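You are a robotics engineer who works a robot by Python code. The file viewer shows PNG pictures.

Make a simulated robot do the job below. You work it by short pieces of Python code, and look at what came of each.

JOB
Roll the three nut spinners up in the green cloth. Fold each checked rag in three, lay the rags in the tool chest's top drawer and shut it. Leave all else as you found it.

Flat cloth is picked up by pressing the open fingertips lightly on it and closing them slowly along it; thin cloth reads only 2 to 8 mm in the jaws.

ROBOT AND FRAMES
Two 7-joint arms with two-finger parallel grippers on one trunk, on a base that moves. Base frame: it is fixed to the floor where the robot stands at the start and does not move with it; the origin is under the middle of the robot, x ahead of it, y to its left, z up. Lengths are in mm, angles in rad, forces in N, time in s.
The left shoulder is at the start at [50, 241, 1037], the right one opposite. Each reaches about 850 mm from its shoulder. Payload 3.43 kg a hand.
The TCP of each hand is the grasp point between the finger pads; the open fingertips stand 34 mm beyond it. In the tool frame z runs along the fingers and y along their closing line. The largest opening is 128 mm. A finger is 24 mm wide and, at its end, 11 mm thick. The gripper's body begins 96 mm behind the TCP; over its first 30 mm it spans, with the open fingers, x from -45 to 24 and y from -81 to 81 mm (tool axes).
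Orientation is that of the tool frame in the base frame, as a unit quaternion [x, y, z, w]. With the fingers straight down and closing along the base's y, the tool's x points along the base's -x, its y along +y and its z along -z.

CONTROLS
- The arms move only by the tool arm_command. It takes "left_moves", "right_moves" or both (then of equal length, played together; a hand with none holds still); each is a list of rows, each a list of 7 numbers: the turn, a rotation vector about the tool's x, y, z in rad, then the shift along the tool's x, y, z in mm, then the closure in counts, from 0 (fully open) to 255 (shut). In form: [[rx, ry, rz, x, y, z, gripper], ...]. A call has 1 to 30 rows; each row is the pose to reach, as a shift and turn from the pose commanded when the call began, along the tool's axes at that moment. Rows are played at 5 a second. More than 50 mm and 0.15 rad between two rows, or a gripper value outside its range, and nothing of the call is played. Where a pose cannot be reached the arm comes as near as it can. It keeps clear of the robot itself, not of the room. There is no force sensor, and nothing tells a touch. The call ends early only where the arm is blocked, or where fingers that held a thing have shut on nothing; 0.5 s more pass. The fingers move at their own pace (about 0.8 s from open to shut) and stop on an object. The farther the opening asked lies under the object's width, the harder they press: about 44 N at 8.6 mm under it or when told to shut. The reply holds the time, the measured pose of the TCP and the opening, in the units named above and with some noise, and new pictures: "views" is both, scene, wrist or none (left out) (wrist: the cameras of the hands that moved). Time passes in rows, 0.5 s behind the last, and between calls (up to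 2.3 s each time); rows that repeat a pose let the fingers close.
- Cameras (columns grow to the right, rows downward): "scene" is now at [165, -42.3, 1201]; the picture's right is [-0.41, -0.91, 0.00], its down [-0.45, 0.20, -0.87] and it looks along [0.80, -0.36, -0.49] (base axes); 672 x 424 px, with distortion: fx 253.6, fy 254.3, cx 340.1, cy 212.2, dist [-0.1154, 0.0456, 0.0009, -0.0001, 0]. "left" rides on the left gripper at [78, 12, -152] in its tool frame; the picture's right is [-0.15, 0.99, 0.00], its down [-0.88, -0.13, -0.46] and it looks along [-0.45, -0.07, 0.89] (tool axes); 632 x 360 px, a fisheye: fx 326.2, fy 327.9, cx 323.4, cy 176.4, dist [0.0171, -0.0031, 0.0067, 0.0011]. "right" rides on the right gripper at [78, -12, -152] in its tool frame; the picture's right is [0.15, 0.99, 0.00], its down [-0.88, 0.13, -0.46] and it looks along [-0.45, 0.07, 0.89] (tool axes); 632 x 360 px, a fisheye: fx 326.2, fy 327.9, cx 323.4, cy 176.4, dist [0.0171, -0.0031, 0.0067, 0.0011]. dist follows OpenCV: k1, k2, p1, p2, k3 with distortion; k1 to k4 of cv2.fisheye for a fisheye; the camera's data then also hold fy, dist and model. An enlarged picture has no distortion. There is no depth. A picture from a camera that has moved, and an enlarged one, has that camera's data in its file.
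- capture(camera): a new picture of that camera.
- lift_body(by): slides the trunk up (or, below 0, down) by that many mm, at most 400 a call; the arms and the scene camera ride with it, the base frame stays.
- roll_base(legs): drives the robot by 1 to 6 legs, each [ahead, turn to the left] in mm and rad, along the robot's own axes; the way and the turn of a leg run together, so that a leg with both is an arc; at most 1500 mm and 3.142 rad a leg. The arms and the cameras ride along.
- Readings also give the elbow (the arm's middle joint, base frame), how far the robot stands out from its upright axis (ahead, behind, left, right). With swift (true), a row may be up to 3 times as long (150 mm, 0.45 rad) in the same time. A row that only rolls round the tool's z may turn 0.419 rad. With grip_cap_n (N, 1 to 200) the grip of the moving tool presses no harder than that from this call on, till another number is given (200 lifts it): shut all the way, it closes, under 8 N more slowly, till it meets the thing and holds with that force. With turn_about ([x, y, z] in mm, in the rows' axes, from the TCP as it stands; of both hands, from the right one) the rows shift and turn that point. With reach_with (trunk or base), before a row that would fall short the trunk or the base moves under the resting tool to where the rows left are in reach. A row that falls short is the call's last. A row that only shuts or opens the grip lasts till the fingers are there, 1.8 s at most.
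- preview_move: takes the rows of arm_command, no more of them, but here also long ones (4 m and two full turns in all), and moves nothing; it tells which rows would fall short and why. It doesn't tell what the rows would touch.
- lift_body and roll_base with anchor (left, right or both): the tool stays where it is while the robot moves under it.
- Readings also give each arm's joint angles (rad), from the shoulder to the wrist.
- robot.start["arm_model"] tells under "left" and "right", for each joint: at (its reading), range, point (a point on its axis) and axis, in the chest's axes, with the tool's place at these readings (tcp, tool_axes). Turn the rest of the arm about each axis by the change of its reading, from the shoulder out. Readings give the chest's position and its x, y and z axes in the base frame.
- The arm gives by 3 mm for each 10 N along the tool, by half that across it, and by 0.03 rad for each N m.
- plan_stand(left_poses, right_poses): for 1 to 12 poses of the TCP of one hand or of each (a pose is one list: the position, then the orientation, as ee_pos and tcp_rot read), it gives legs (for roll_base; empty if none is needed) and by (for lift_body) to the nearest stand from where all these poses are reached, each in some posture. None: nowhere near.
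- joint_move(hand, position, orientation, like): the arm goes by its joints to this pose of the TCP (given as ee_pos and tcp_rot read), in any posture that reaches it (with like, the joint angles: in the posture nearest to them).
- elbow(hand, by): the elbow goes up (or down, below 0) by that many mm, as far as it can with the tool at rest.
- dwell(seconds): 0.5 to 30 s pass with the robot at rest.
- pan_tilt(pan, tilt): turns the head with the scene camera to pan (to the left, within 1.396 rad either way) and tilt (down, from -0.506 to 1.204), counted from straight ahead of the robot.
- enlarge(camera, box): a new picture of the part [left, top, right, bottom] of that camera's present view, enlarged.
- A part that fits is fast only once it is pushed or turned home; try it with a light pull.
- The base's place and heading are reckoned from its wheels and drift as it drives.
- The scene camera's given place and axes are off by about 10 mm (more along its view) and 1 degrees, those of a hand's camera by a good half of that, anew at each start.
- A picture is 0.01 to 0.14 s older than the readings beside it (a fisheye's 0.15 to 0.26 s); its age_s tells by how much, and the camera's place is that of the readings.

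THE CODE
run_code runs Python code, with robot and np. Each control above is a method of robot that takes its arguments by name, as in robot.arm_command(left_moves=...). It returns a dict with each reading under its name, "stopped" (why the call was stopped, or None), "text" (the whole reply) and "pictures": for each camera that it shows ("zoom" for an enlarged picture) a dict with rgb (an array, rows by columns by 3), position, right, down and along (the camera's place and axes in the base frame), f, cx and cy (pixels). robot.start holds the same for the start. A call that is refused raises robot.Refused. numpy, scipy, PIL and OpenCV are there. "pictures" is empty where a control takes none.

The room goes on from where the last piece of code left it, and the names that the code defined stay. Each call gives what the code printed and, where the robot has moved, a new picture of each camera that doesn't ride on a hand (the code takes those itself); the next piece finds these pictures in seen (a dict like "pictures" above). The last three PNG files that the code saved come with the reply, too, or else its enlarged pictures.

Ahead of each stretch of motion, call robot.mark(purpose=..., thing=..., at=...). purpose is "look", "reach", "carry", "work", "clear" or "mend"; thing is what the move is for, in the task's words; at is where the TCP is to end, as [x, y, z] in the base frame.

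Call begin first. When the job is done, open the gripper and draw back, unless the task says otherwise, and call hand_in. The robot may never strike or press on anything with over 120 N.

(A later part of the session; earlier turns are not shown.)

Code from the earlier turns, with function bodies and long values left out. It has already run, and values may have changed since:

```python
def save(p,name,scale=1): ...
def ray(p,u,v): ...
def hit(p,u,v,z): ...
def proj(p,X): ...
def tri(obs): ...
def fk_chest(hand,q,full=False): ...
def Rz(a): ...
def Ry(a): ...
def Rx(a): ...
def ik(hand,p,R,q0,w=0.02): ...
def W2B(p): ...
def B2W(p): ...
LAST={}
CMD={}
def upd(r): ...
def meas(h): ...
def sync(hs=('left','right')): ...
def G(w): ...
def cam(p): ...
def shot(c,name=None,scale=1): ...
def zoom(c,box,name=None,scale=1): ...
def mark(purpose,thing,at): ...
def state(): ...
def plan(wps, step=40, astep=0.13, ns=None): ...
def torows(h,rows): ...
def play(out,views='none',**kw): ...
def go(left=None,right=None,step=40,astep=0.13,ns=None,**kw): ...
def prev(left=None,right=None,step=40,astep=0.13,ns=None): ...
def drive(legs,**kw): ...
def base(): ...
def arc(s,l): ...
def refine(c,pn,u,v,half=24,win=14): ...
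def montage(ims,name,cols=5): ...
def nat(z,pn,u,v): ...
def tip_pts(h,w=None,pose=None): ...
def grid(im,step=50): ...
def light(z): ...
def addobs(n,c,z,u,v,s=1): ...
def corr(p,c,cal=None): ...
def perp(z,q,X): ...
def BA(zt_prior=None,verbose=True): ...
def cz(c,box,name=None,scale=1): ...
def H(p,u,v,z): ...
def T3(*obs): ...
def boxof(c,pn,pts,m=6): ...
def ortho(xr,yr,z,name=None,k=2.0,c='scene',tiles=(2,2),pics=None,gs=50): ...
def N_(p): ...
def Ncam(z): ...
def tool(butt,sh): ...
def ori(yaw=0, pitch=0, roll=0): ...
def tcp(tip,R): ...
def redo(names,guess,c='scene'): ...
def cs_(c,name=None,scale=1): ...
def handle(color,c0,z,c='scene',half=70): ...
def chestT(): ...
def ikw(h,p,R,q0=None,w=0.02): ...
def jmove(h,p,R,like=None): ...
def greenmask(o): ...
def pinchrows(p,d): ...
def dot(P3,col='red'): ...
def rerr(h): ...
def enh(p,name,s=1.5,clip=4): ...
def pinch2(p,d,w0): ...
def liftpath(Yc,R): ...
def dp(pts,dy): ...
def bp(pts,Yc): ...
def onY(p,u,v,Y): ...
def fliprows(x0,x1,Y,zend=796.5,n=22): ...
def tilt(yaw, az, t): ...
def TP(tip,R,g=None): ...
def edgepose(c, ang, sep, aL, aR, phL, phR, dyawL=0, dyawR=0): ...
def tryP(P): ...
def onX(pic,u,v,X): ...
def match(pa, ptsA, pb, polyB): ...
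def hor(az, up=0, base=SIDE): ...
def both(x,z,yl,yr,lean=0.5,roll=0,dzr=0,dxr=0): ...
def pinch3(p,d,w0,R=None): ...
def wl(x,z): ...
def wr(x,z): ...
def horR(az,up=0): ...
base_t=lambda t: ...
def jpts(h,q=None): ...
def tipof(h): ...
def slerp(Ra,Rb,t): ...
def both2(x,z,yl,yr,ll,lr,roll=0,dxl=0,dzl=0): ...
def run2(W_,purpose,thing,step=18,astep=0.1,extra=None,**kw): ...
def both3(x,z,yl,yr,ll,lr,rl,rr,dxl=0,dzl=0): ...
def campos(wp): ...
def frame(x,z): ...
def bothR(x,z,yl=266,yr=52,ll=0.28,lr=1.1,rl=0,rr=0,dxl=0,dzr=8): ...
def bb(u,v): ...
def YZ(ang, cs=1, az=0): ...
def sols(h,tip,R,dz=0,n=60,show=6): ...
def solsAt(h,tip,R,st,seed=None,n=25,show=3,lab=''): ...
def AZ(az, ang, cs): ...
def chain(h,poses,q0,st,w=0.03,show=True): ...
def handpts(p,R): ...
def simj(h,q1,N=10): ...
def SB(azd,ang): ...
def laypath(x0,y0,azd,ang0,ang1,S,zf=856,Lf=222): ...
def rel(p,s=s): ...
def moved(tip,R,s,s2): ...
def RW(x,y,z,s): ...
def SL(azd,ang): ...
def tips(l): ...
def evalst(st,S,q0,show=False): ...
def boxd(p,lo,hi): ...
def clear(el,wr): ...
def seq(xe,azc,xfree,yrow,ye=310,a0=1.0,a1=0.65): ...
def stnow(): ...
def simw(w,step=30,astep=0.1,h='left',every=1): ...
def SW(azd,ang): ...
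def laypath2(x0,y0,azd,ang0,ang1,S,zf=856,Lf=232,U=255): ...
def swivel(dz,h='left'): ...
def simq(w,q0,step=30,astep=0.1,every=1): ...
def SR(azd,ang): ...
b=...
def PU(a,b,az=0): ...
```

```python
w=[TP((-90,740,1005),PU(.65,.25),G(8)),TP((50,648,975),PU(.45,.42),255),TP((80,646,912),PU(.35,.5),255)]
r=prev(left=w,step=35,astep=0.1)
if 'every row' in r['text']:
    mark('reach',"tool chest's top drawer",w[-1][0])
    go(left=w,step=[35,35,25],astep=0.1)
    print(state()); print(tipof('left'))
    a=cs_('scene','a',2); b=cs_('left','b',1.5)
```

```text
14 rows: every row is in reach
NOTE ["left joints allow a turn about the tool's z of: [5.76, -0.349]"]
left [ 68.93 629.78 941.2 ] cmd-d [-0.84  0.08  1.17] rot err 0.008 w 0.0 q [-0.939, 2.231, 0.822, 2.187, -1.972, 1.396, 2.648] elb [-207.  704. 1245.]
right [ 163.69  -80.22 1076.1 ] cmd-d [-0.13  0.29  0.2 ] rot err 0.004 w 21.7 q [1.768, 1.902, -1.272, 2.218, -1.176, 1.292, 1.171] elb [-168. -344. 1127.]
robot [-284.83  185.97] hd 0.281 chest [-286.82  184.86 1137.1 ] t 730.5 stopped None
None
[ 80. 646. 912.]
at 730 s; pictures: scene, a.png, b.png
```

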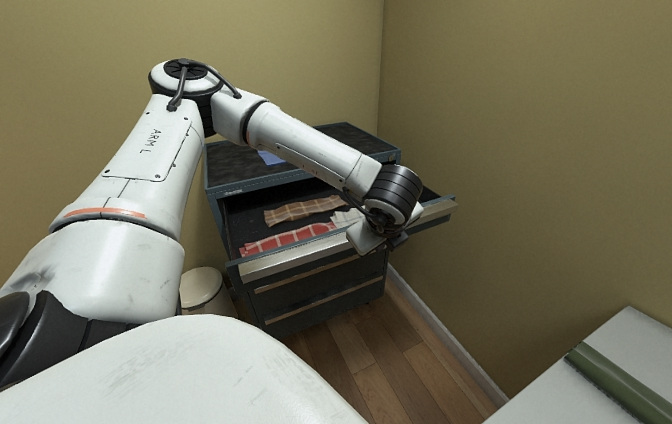

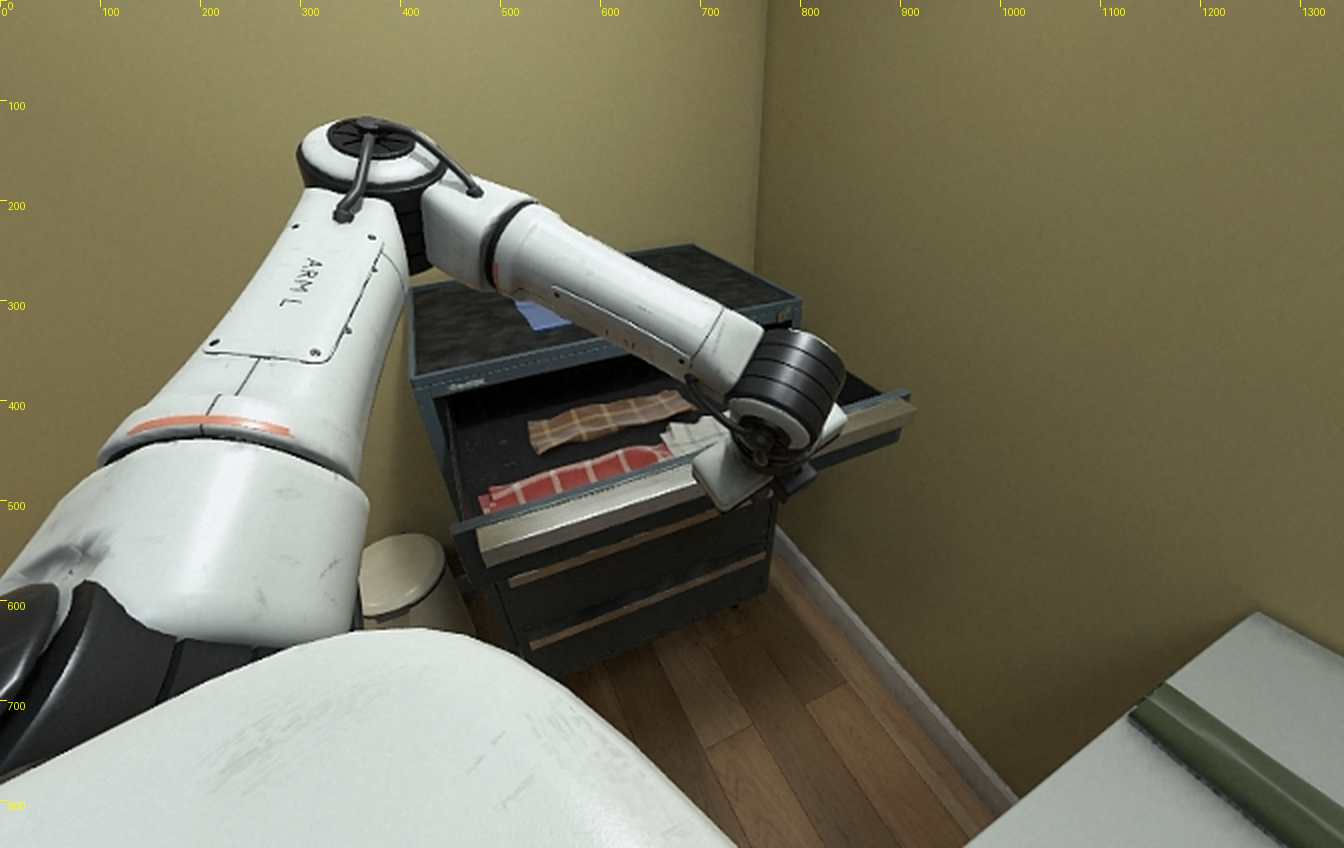

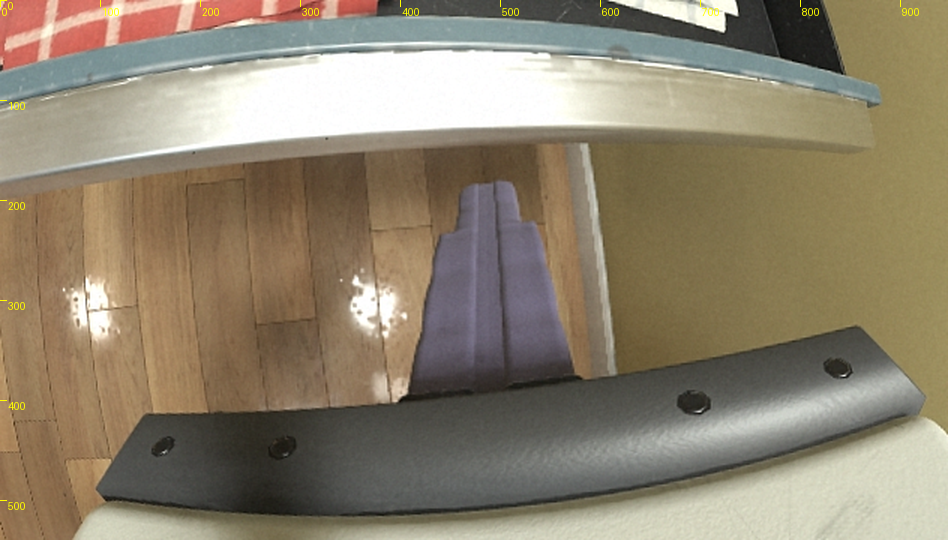

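```python
print('rail top edge',[H(b,u,v,928).round(1) for u,v in [(100,156),(300,134),(490,127),(700,129)]])
print('rail bottom edge',[H(b,u,v,905).round(1) for u,v in [(100,176),(300,153),(490,143),(700,143)]])
print('panel outer top',[H(b,u,v,931).round(1) for u,v in [(100,83),(300,54),(490,47),(700,62)]])
print('chest top front',H(a,413,380,969),H(a,801,301,969))
print('panel L',H(a,452,533,931),'rail L',H(a,482,553,928))
```

```text
rail top edge [array([-70.8, 683.4, 928. ]), array([  7.7, 680.4, 928. ]), array([ 78. , 677.7, 928. ]), array([181.5, 676.5, 928. ])]
rail bottom edge [array([-82.9, 683. , 905. ]), array([  5.6, 680.3, 905. ]), array([ 84.9, 678. , 905. ]), array([201.3, 676.1, 905. ])]
panel outer top [array([-71. , 711.5, 931. ]), array([  9. , 710.7, 931. ]), array([ 81.8, 710.3, 931. ]), array([189. , 710.3, 931. ])]
chest top front [-252.37 1013.62  969.  ] [ 420.53 1007.64  969.  ]
panel L [-237.91  718.96  931.  ] rail L [-214.32  680.89  928.  ]
at 730 s; pictures: none, as the robot has not moved
```

```python
w=[TP((80,672,911),PU(.35,.52)),TP((82,820,910),PU(.4,.7)),TP((84,935,909),PU(.45,.8)),TP((84.5,967,909),PU(.45,.8))]
r=prev(left=w,step=[10,24,24,9],astep=0.1)
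if 'every row' in r['text']:
    mark('work',"tool chest's top drawer",w[-1][0])
    go(left=w,step=[10,24,24,9],astep=0.1)
    print(state()); print(tipof('left'))
    a=cs_('scene','a',2); b=cs_('left','b',1.5)
```

```text
18 rows: every row is in reach
NOTE ["left joints allow a turn about the tool's z of: [5.76, -0.873]"]
left [ 72.11 940.69 932.2 ] cmd-d [-2.09 -1.92  1.87] rot err 0.006 w 0.0 q [-0.908, 2.011, 0.463, 1.555, -2.313, 0.927, 2.281] elb [-266.  730. 1210.]
right [ 163.76  -80.82 1075.9 ] cmd-d [-0.07 -0.31  0.  ] rot err 0.001 w 21.7 q [1.768, 1.904, -1.274, 2.218, -1.176, 1.288, 1.169] elb [-168. -344. 1127.]
robot [-284.83  185.97] hd 0.281 chest [-286.76  184.26 1137.6 ] t 734.4 stopped None
None
[ 84.5 967.  909. ]
at 734 s; pictures: scene, a.png, b.png
```

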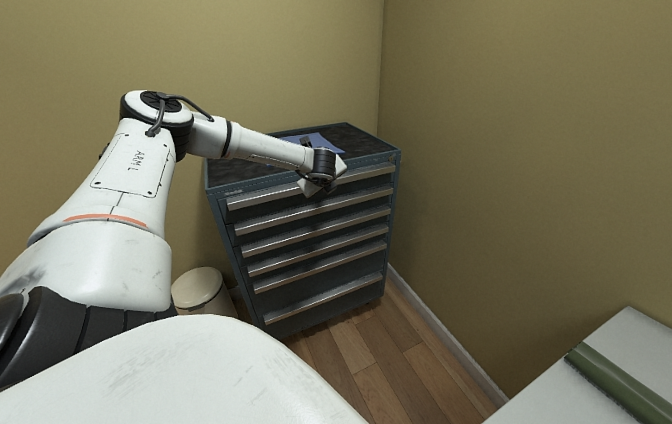

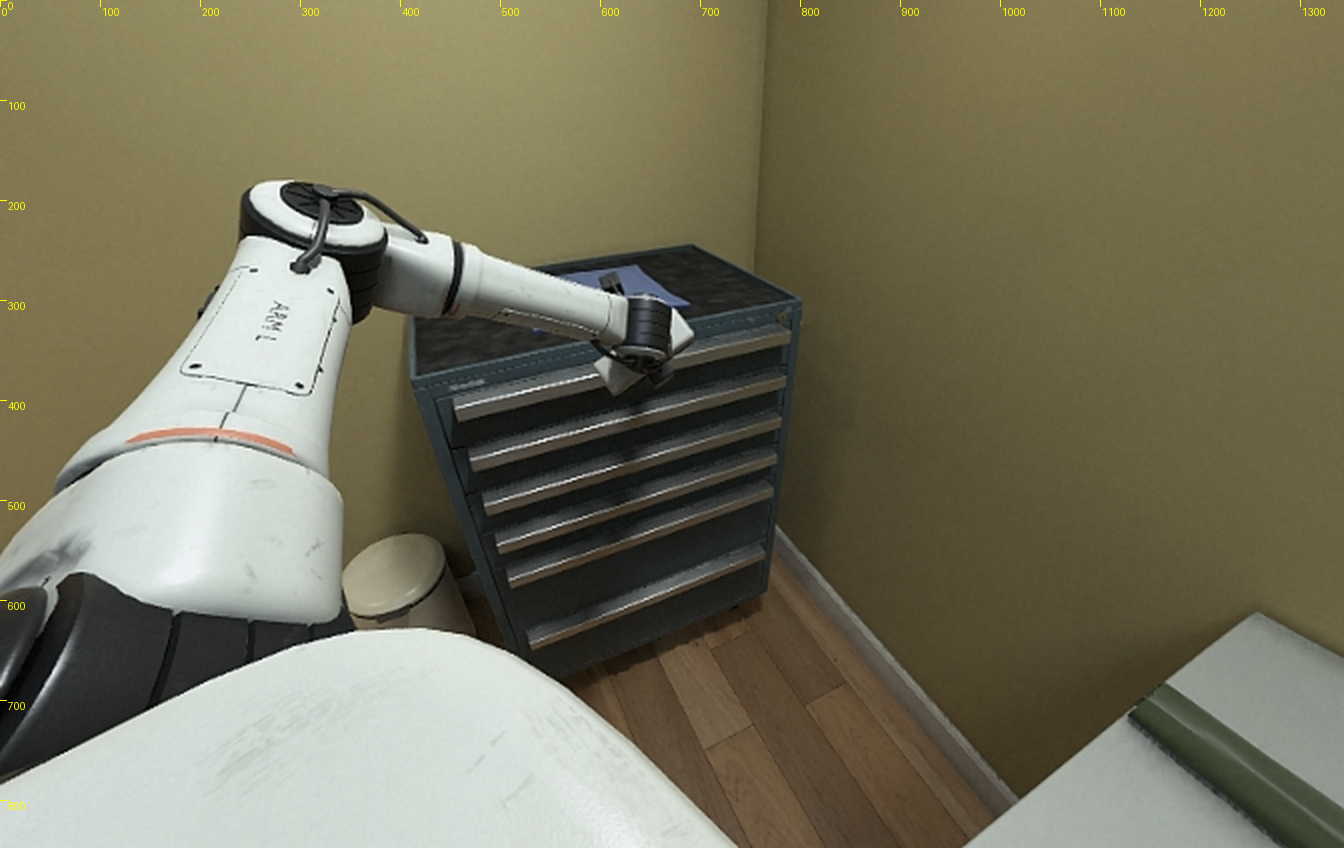

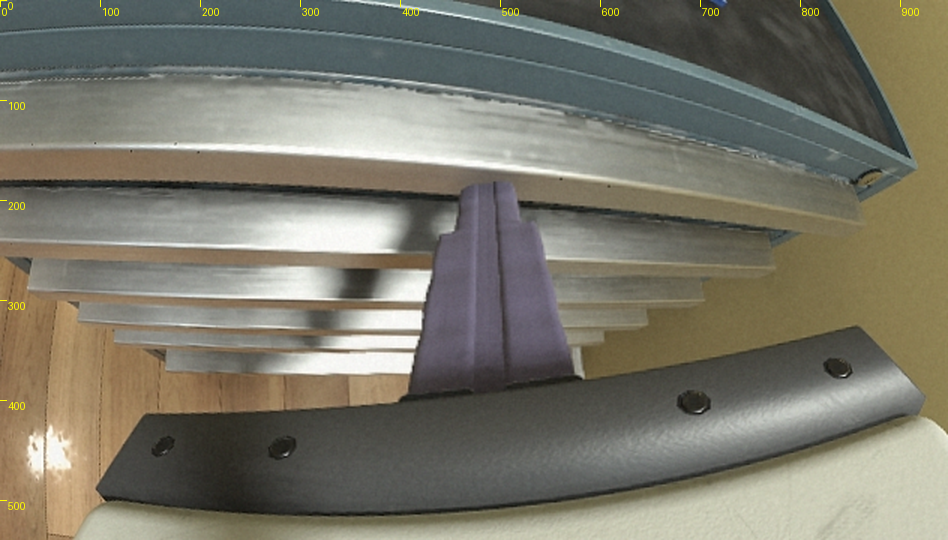

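```python
z1=cz('scene',[196,175,308,260],'z1',1.8)
z2=cz('left',[480,70,632,222],'z2',1.4)
print('rail top edge',[H(b,u,v,928).round(1) for u,v in [(100,144),(300,153),(490,170),(700,194)]])
print('rail bottom edge',[H(b,u,v,905).round(1) for u,v in [(100,179),(300,186),(600,208),(700,218)]])
```

```text
rail top edge [array([-67.7, 980.2, 928. ]), array([  6.9, 977.4, 928. ]), array([ 76.1, 975.3, 928. ]), array([183.4, 975.2, 928. ])]
rail bottom edge [array([-76., 979., 905.]), array([  7., 977., 905.]), array([139.1, 974.9, 905. ]), array([204.7, 974.4, 905. ])]
at 734 s; pictures: z1.png, z2.png
```

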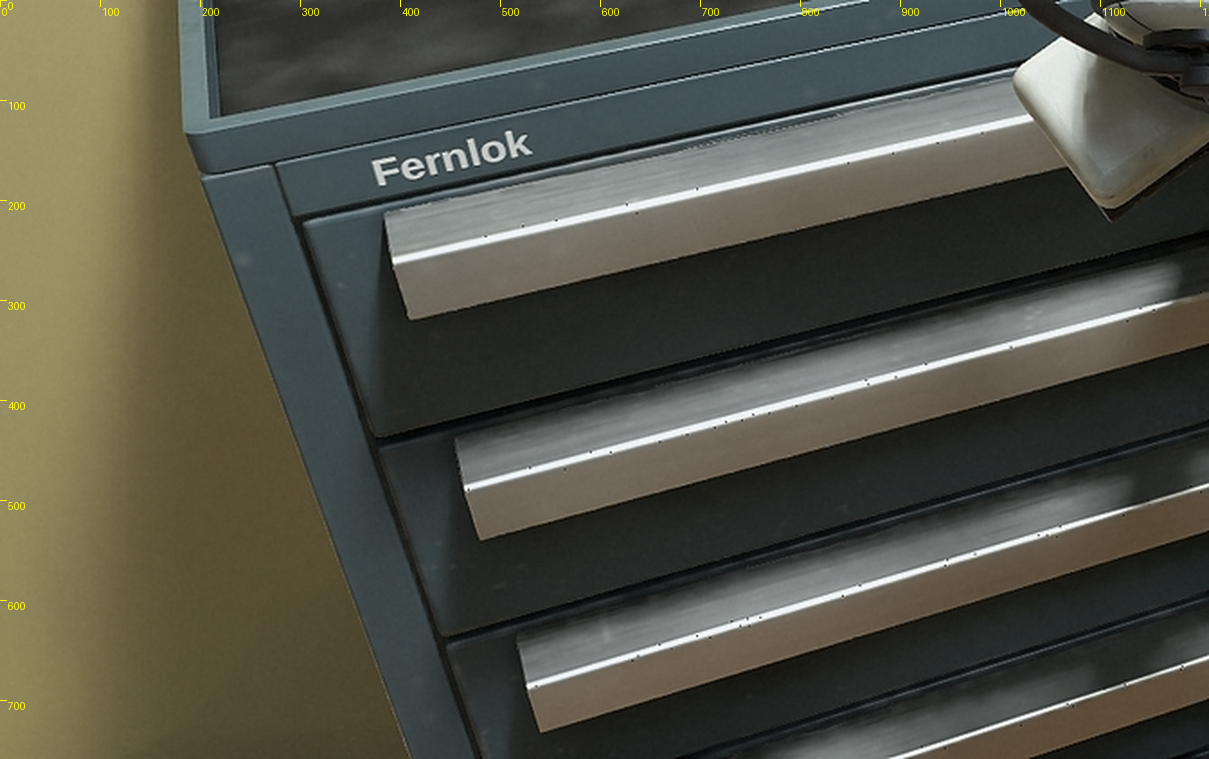

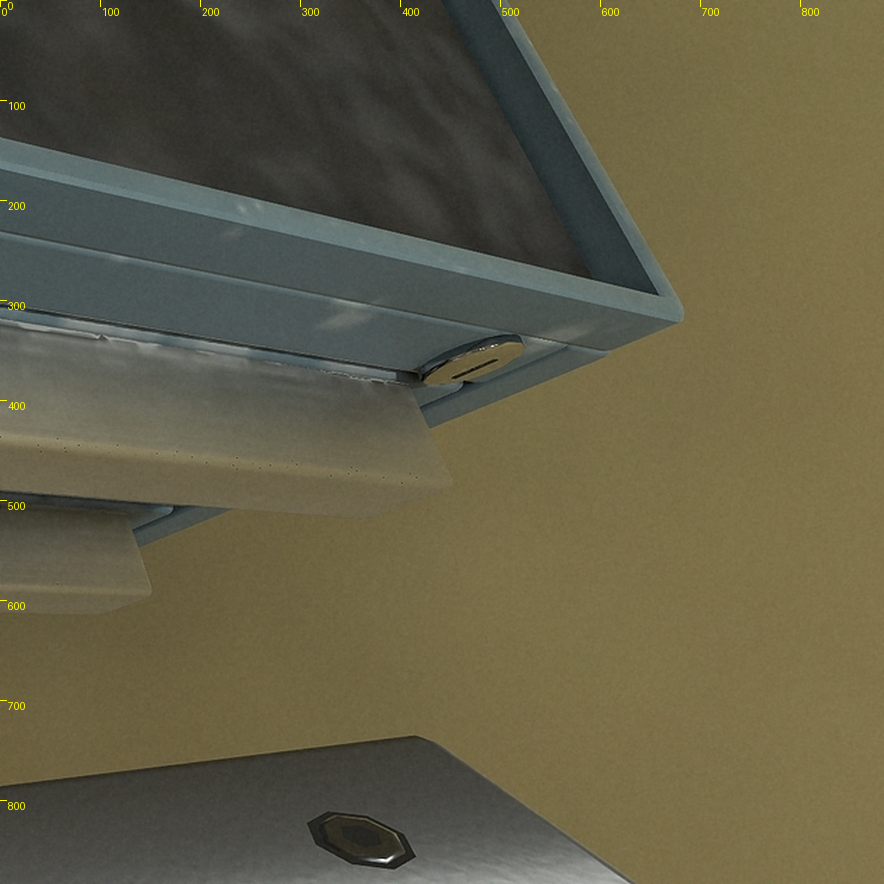

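```python
go(left=[TP((85,972,909),PU(.45,.8))],step=3)
print(state())
b=cs_('left',None,1.5)
w=[TP((80,930,935),PU(.45,.75),255),TP((50,760,1010),PU(.5,.5),0)]
wr=[(None,None,CMD['right'][2]),(None,None,0)]
r=prev(left=w,right=wr,step=[20,30],astep=0.1)
if 'every row' in r['text']:
    mark('clear',"tool chest's top drawer",w[-1][0])
    go(left=w,right=wr,step=[20,30],astep=0.1)
    print(state())
    z1=cz('scene',[196,175,308,260],'z1',1.8); b=cs_('left','b',1.5)
```

```text
NOTE ["left joints allow a turn about the tool's z of: [5.76, -0.873]"]
left [ 72.   940.78 932.4 ] cmd-d [-2.7  -6.83  2.07] rot err 0.005 w 0.0 q [-0.908, 2.011, 0.463, 1.548, -2.302, 0.918, 2.271] elb [-266.  729. 1210.]
right [ 163.35  -81.76 1075.7 ] cmd-d [-0.47 -1.26 -0.2 ] rot err 0.003 w 21.7 q [1.768, 1.904, -1.274, 2.218, -1.176, 1.288, 1.169] elb [-168. -344. 1127.]
robot [-284.92  185.86] hd 0.281 chest [-287.06  183.33 1137.6 ] t 735.0 stopped None
None
10 rows: every row is in reach
NOTE ["left joints allow a turn about the tool's z of: [5.236, -0.873]", "right joints allow a turn about the tool's z of: [1.92, -4.189]"]
left [  33.9   742.64 1037.5 ] cmd-d [-1.8  -1.05  1.31] rot err 0.007 w 128.1 q [-0.349, 1.796, 0.534, 2.164, -1.969, 1.4, 2.166] elb [-348.  731. 1206.]
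right [ 163.89  -80.2  1075.9 ] cmd-d [0.07 0.31 0.  ] rot err 0.000 w 128.1 q [1.766, 1.904, -1.274, 2.218, -1.175, 1.29, 1.169] elb [-168. -344. 1127.]
robot [-284.83  185.97] hd 0.281 chest [-286.5   184.69 1137.6 ] t 737.5 stopped None
None
at 737 s; pictures: scene, z1.png, b.png
```

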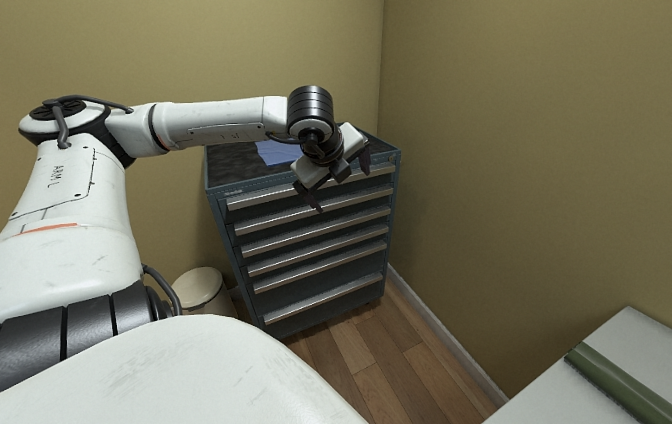

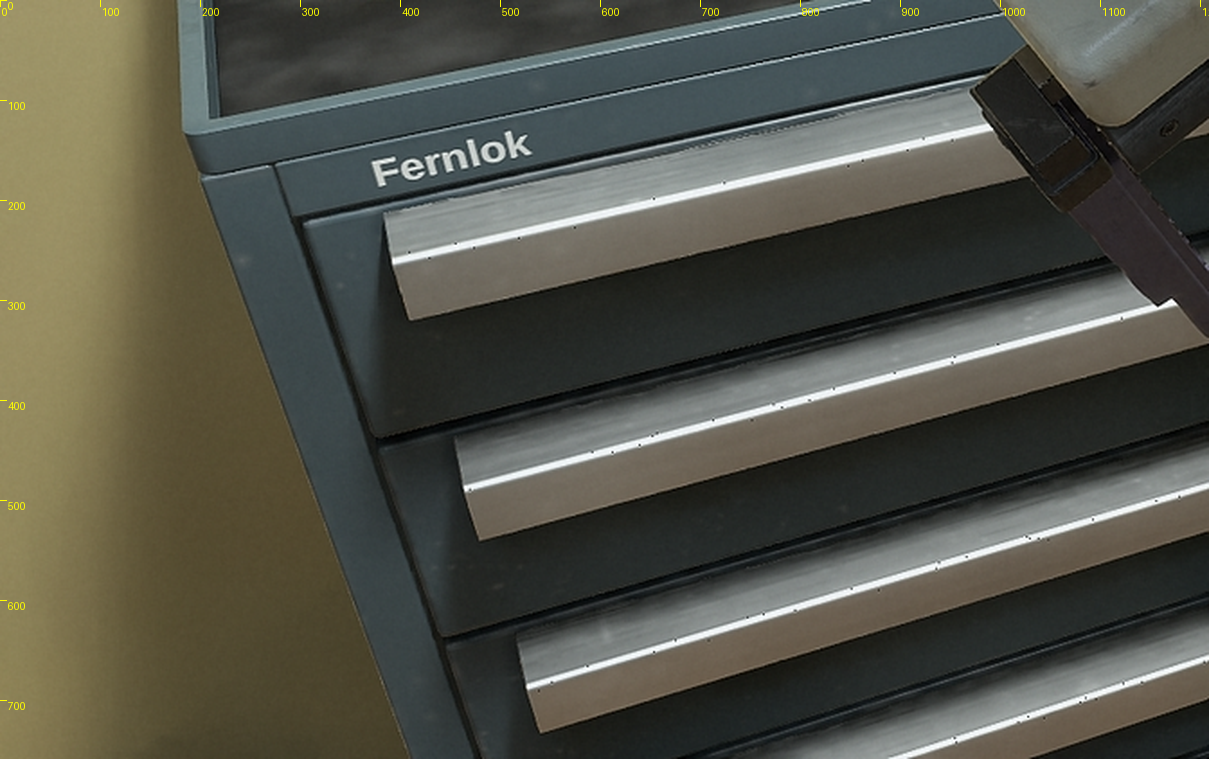

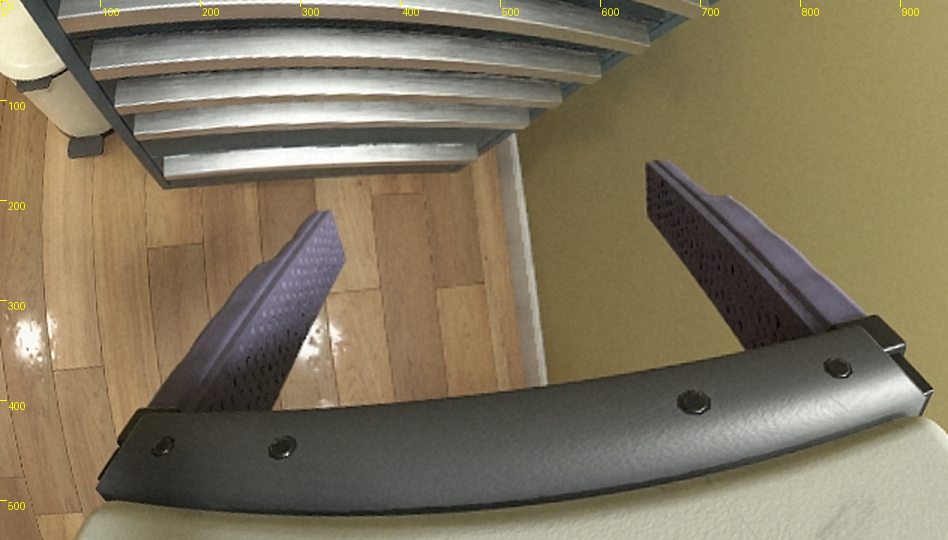

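```python
b=cs_('right','b',1.5)
z3=cz('scene',[545,325,672,424],'z3',1.4)
```

```text
at 737 s; pictures: b.png, z3.png
```

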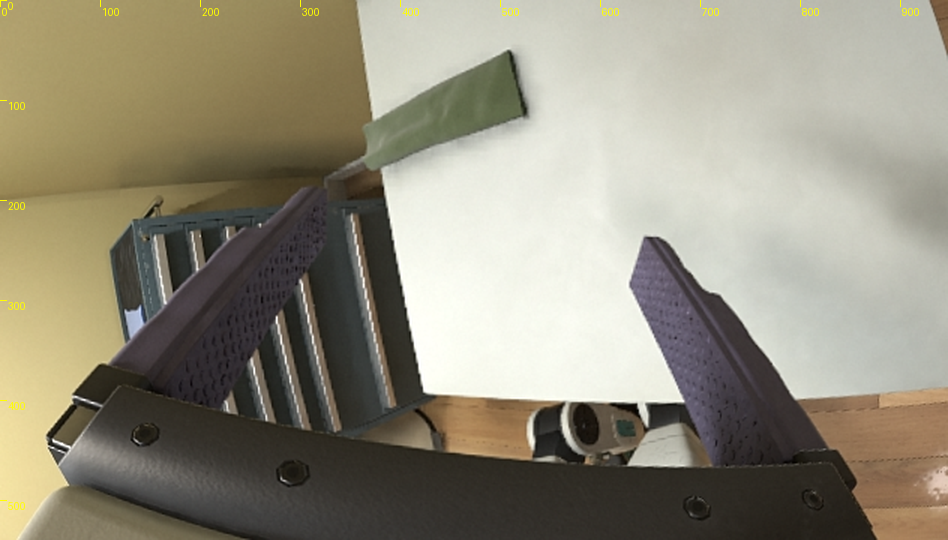

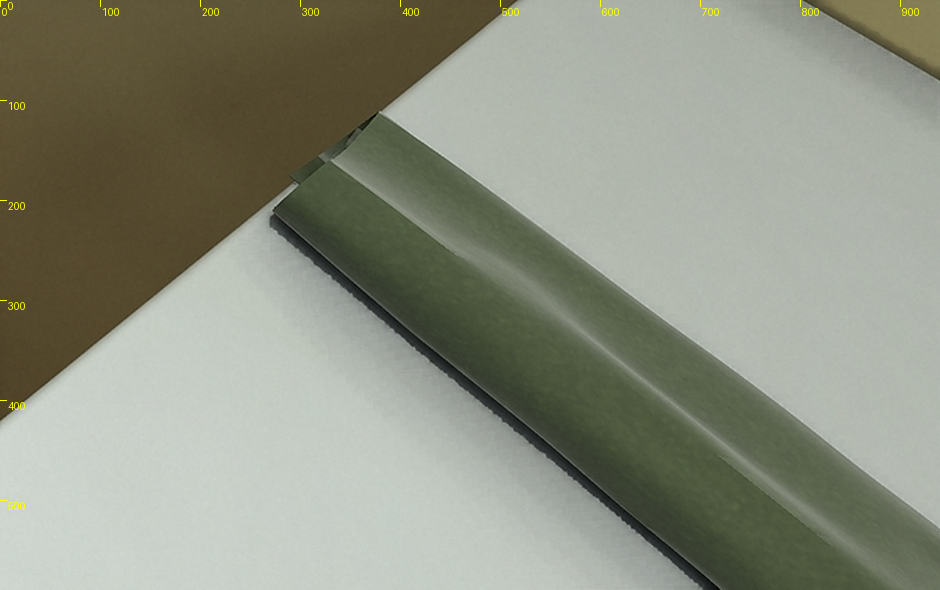

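Request:
hand_in()

```text
Handed in.
```

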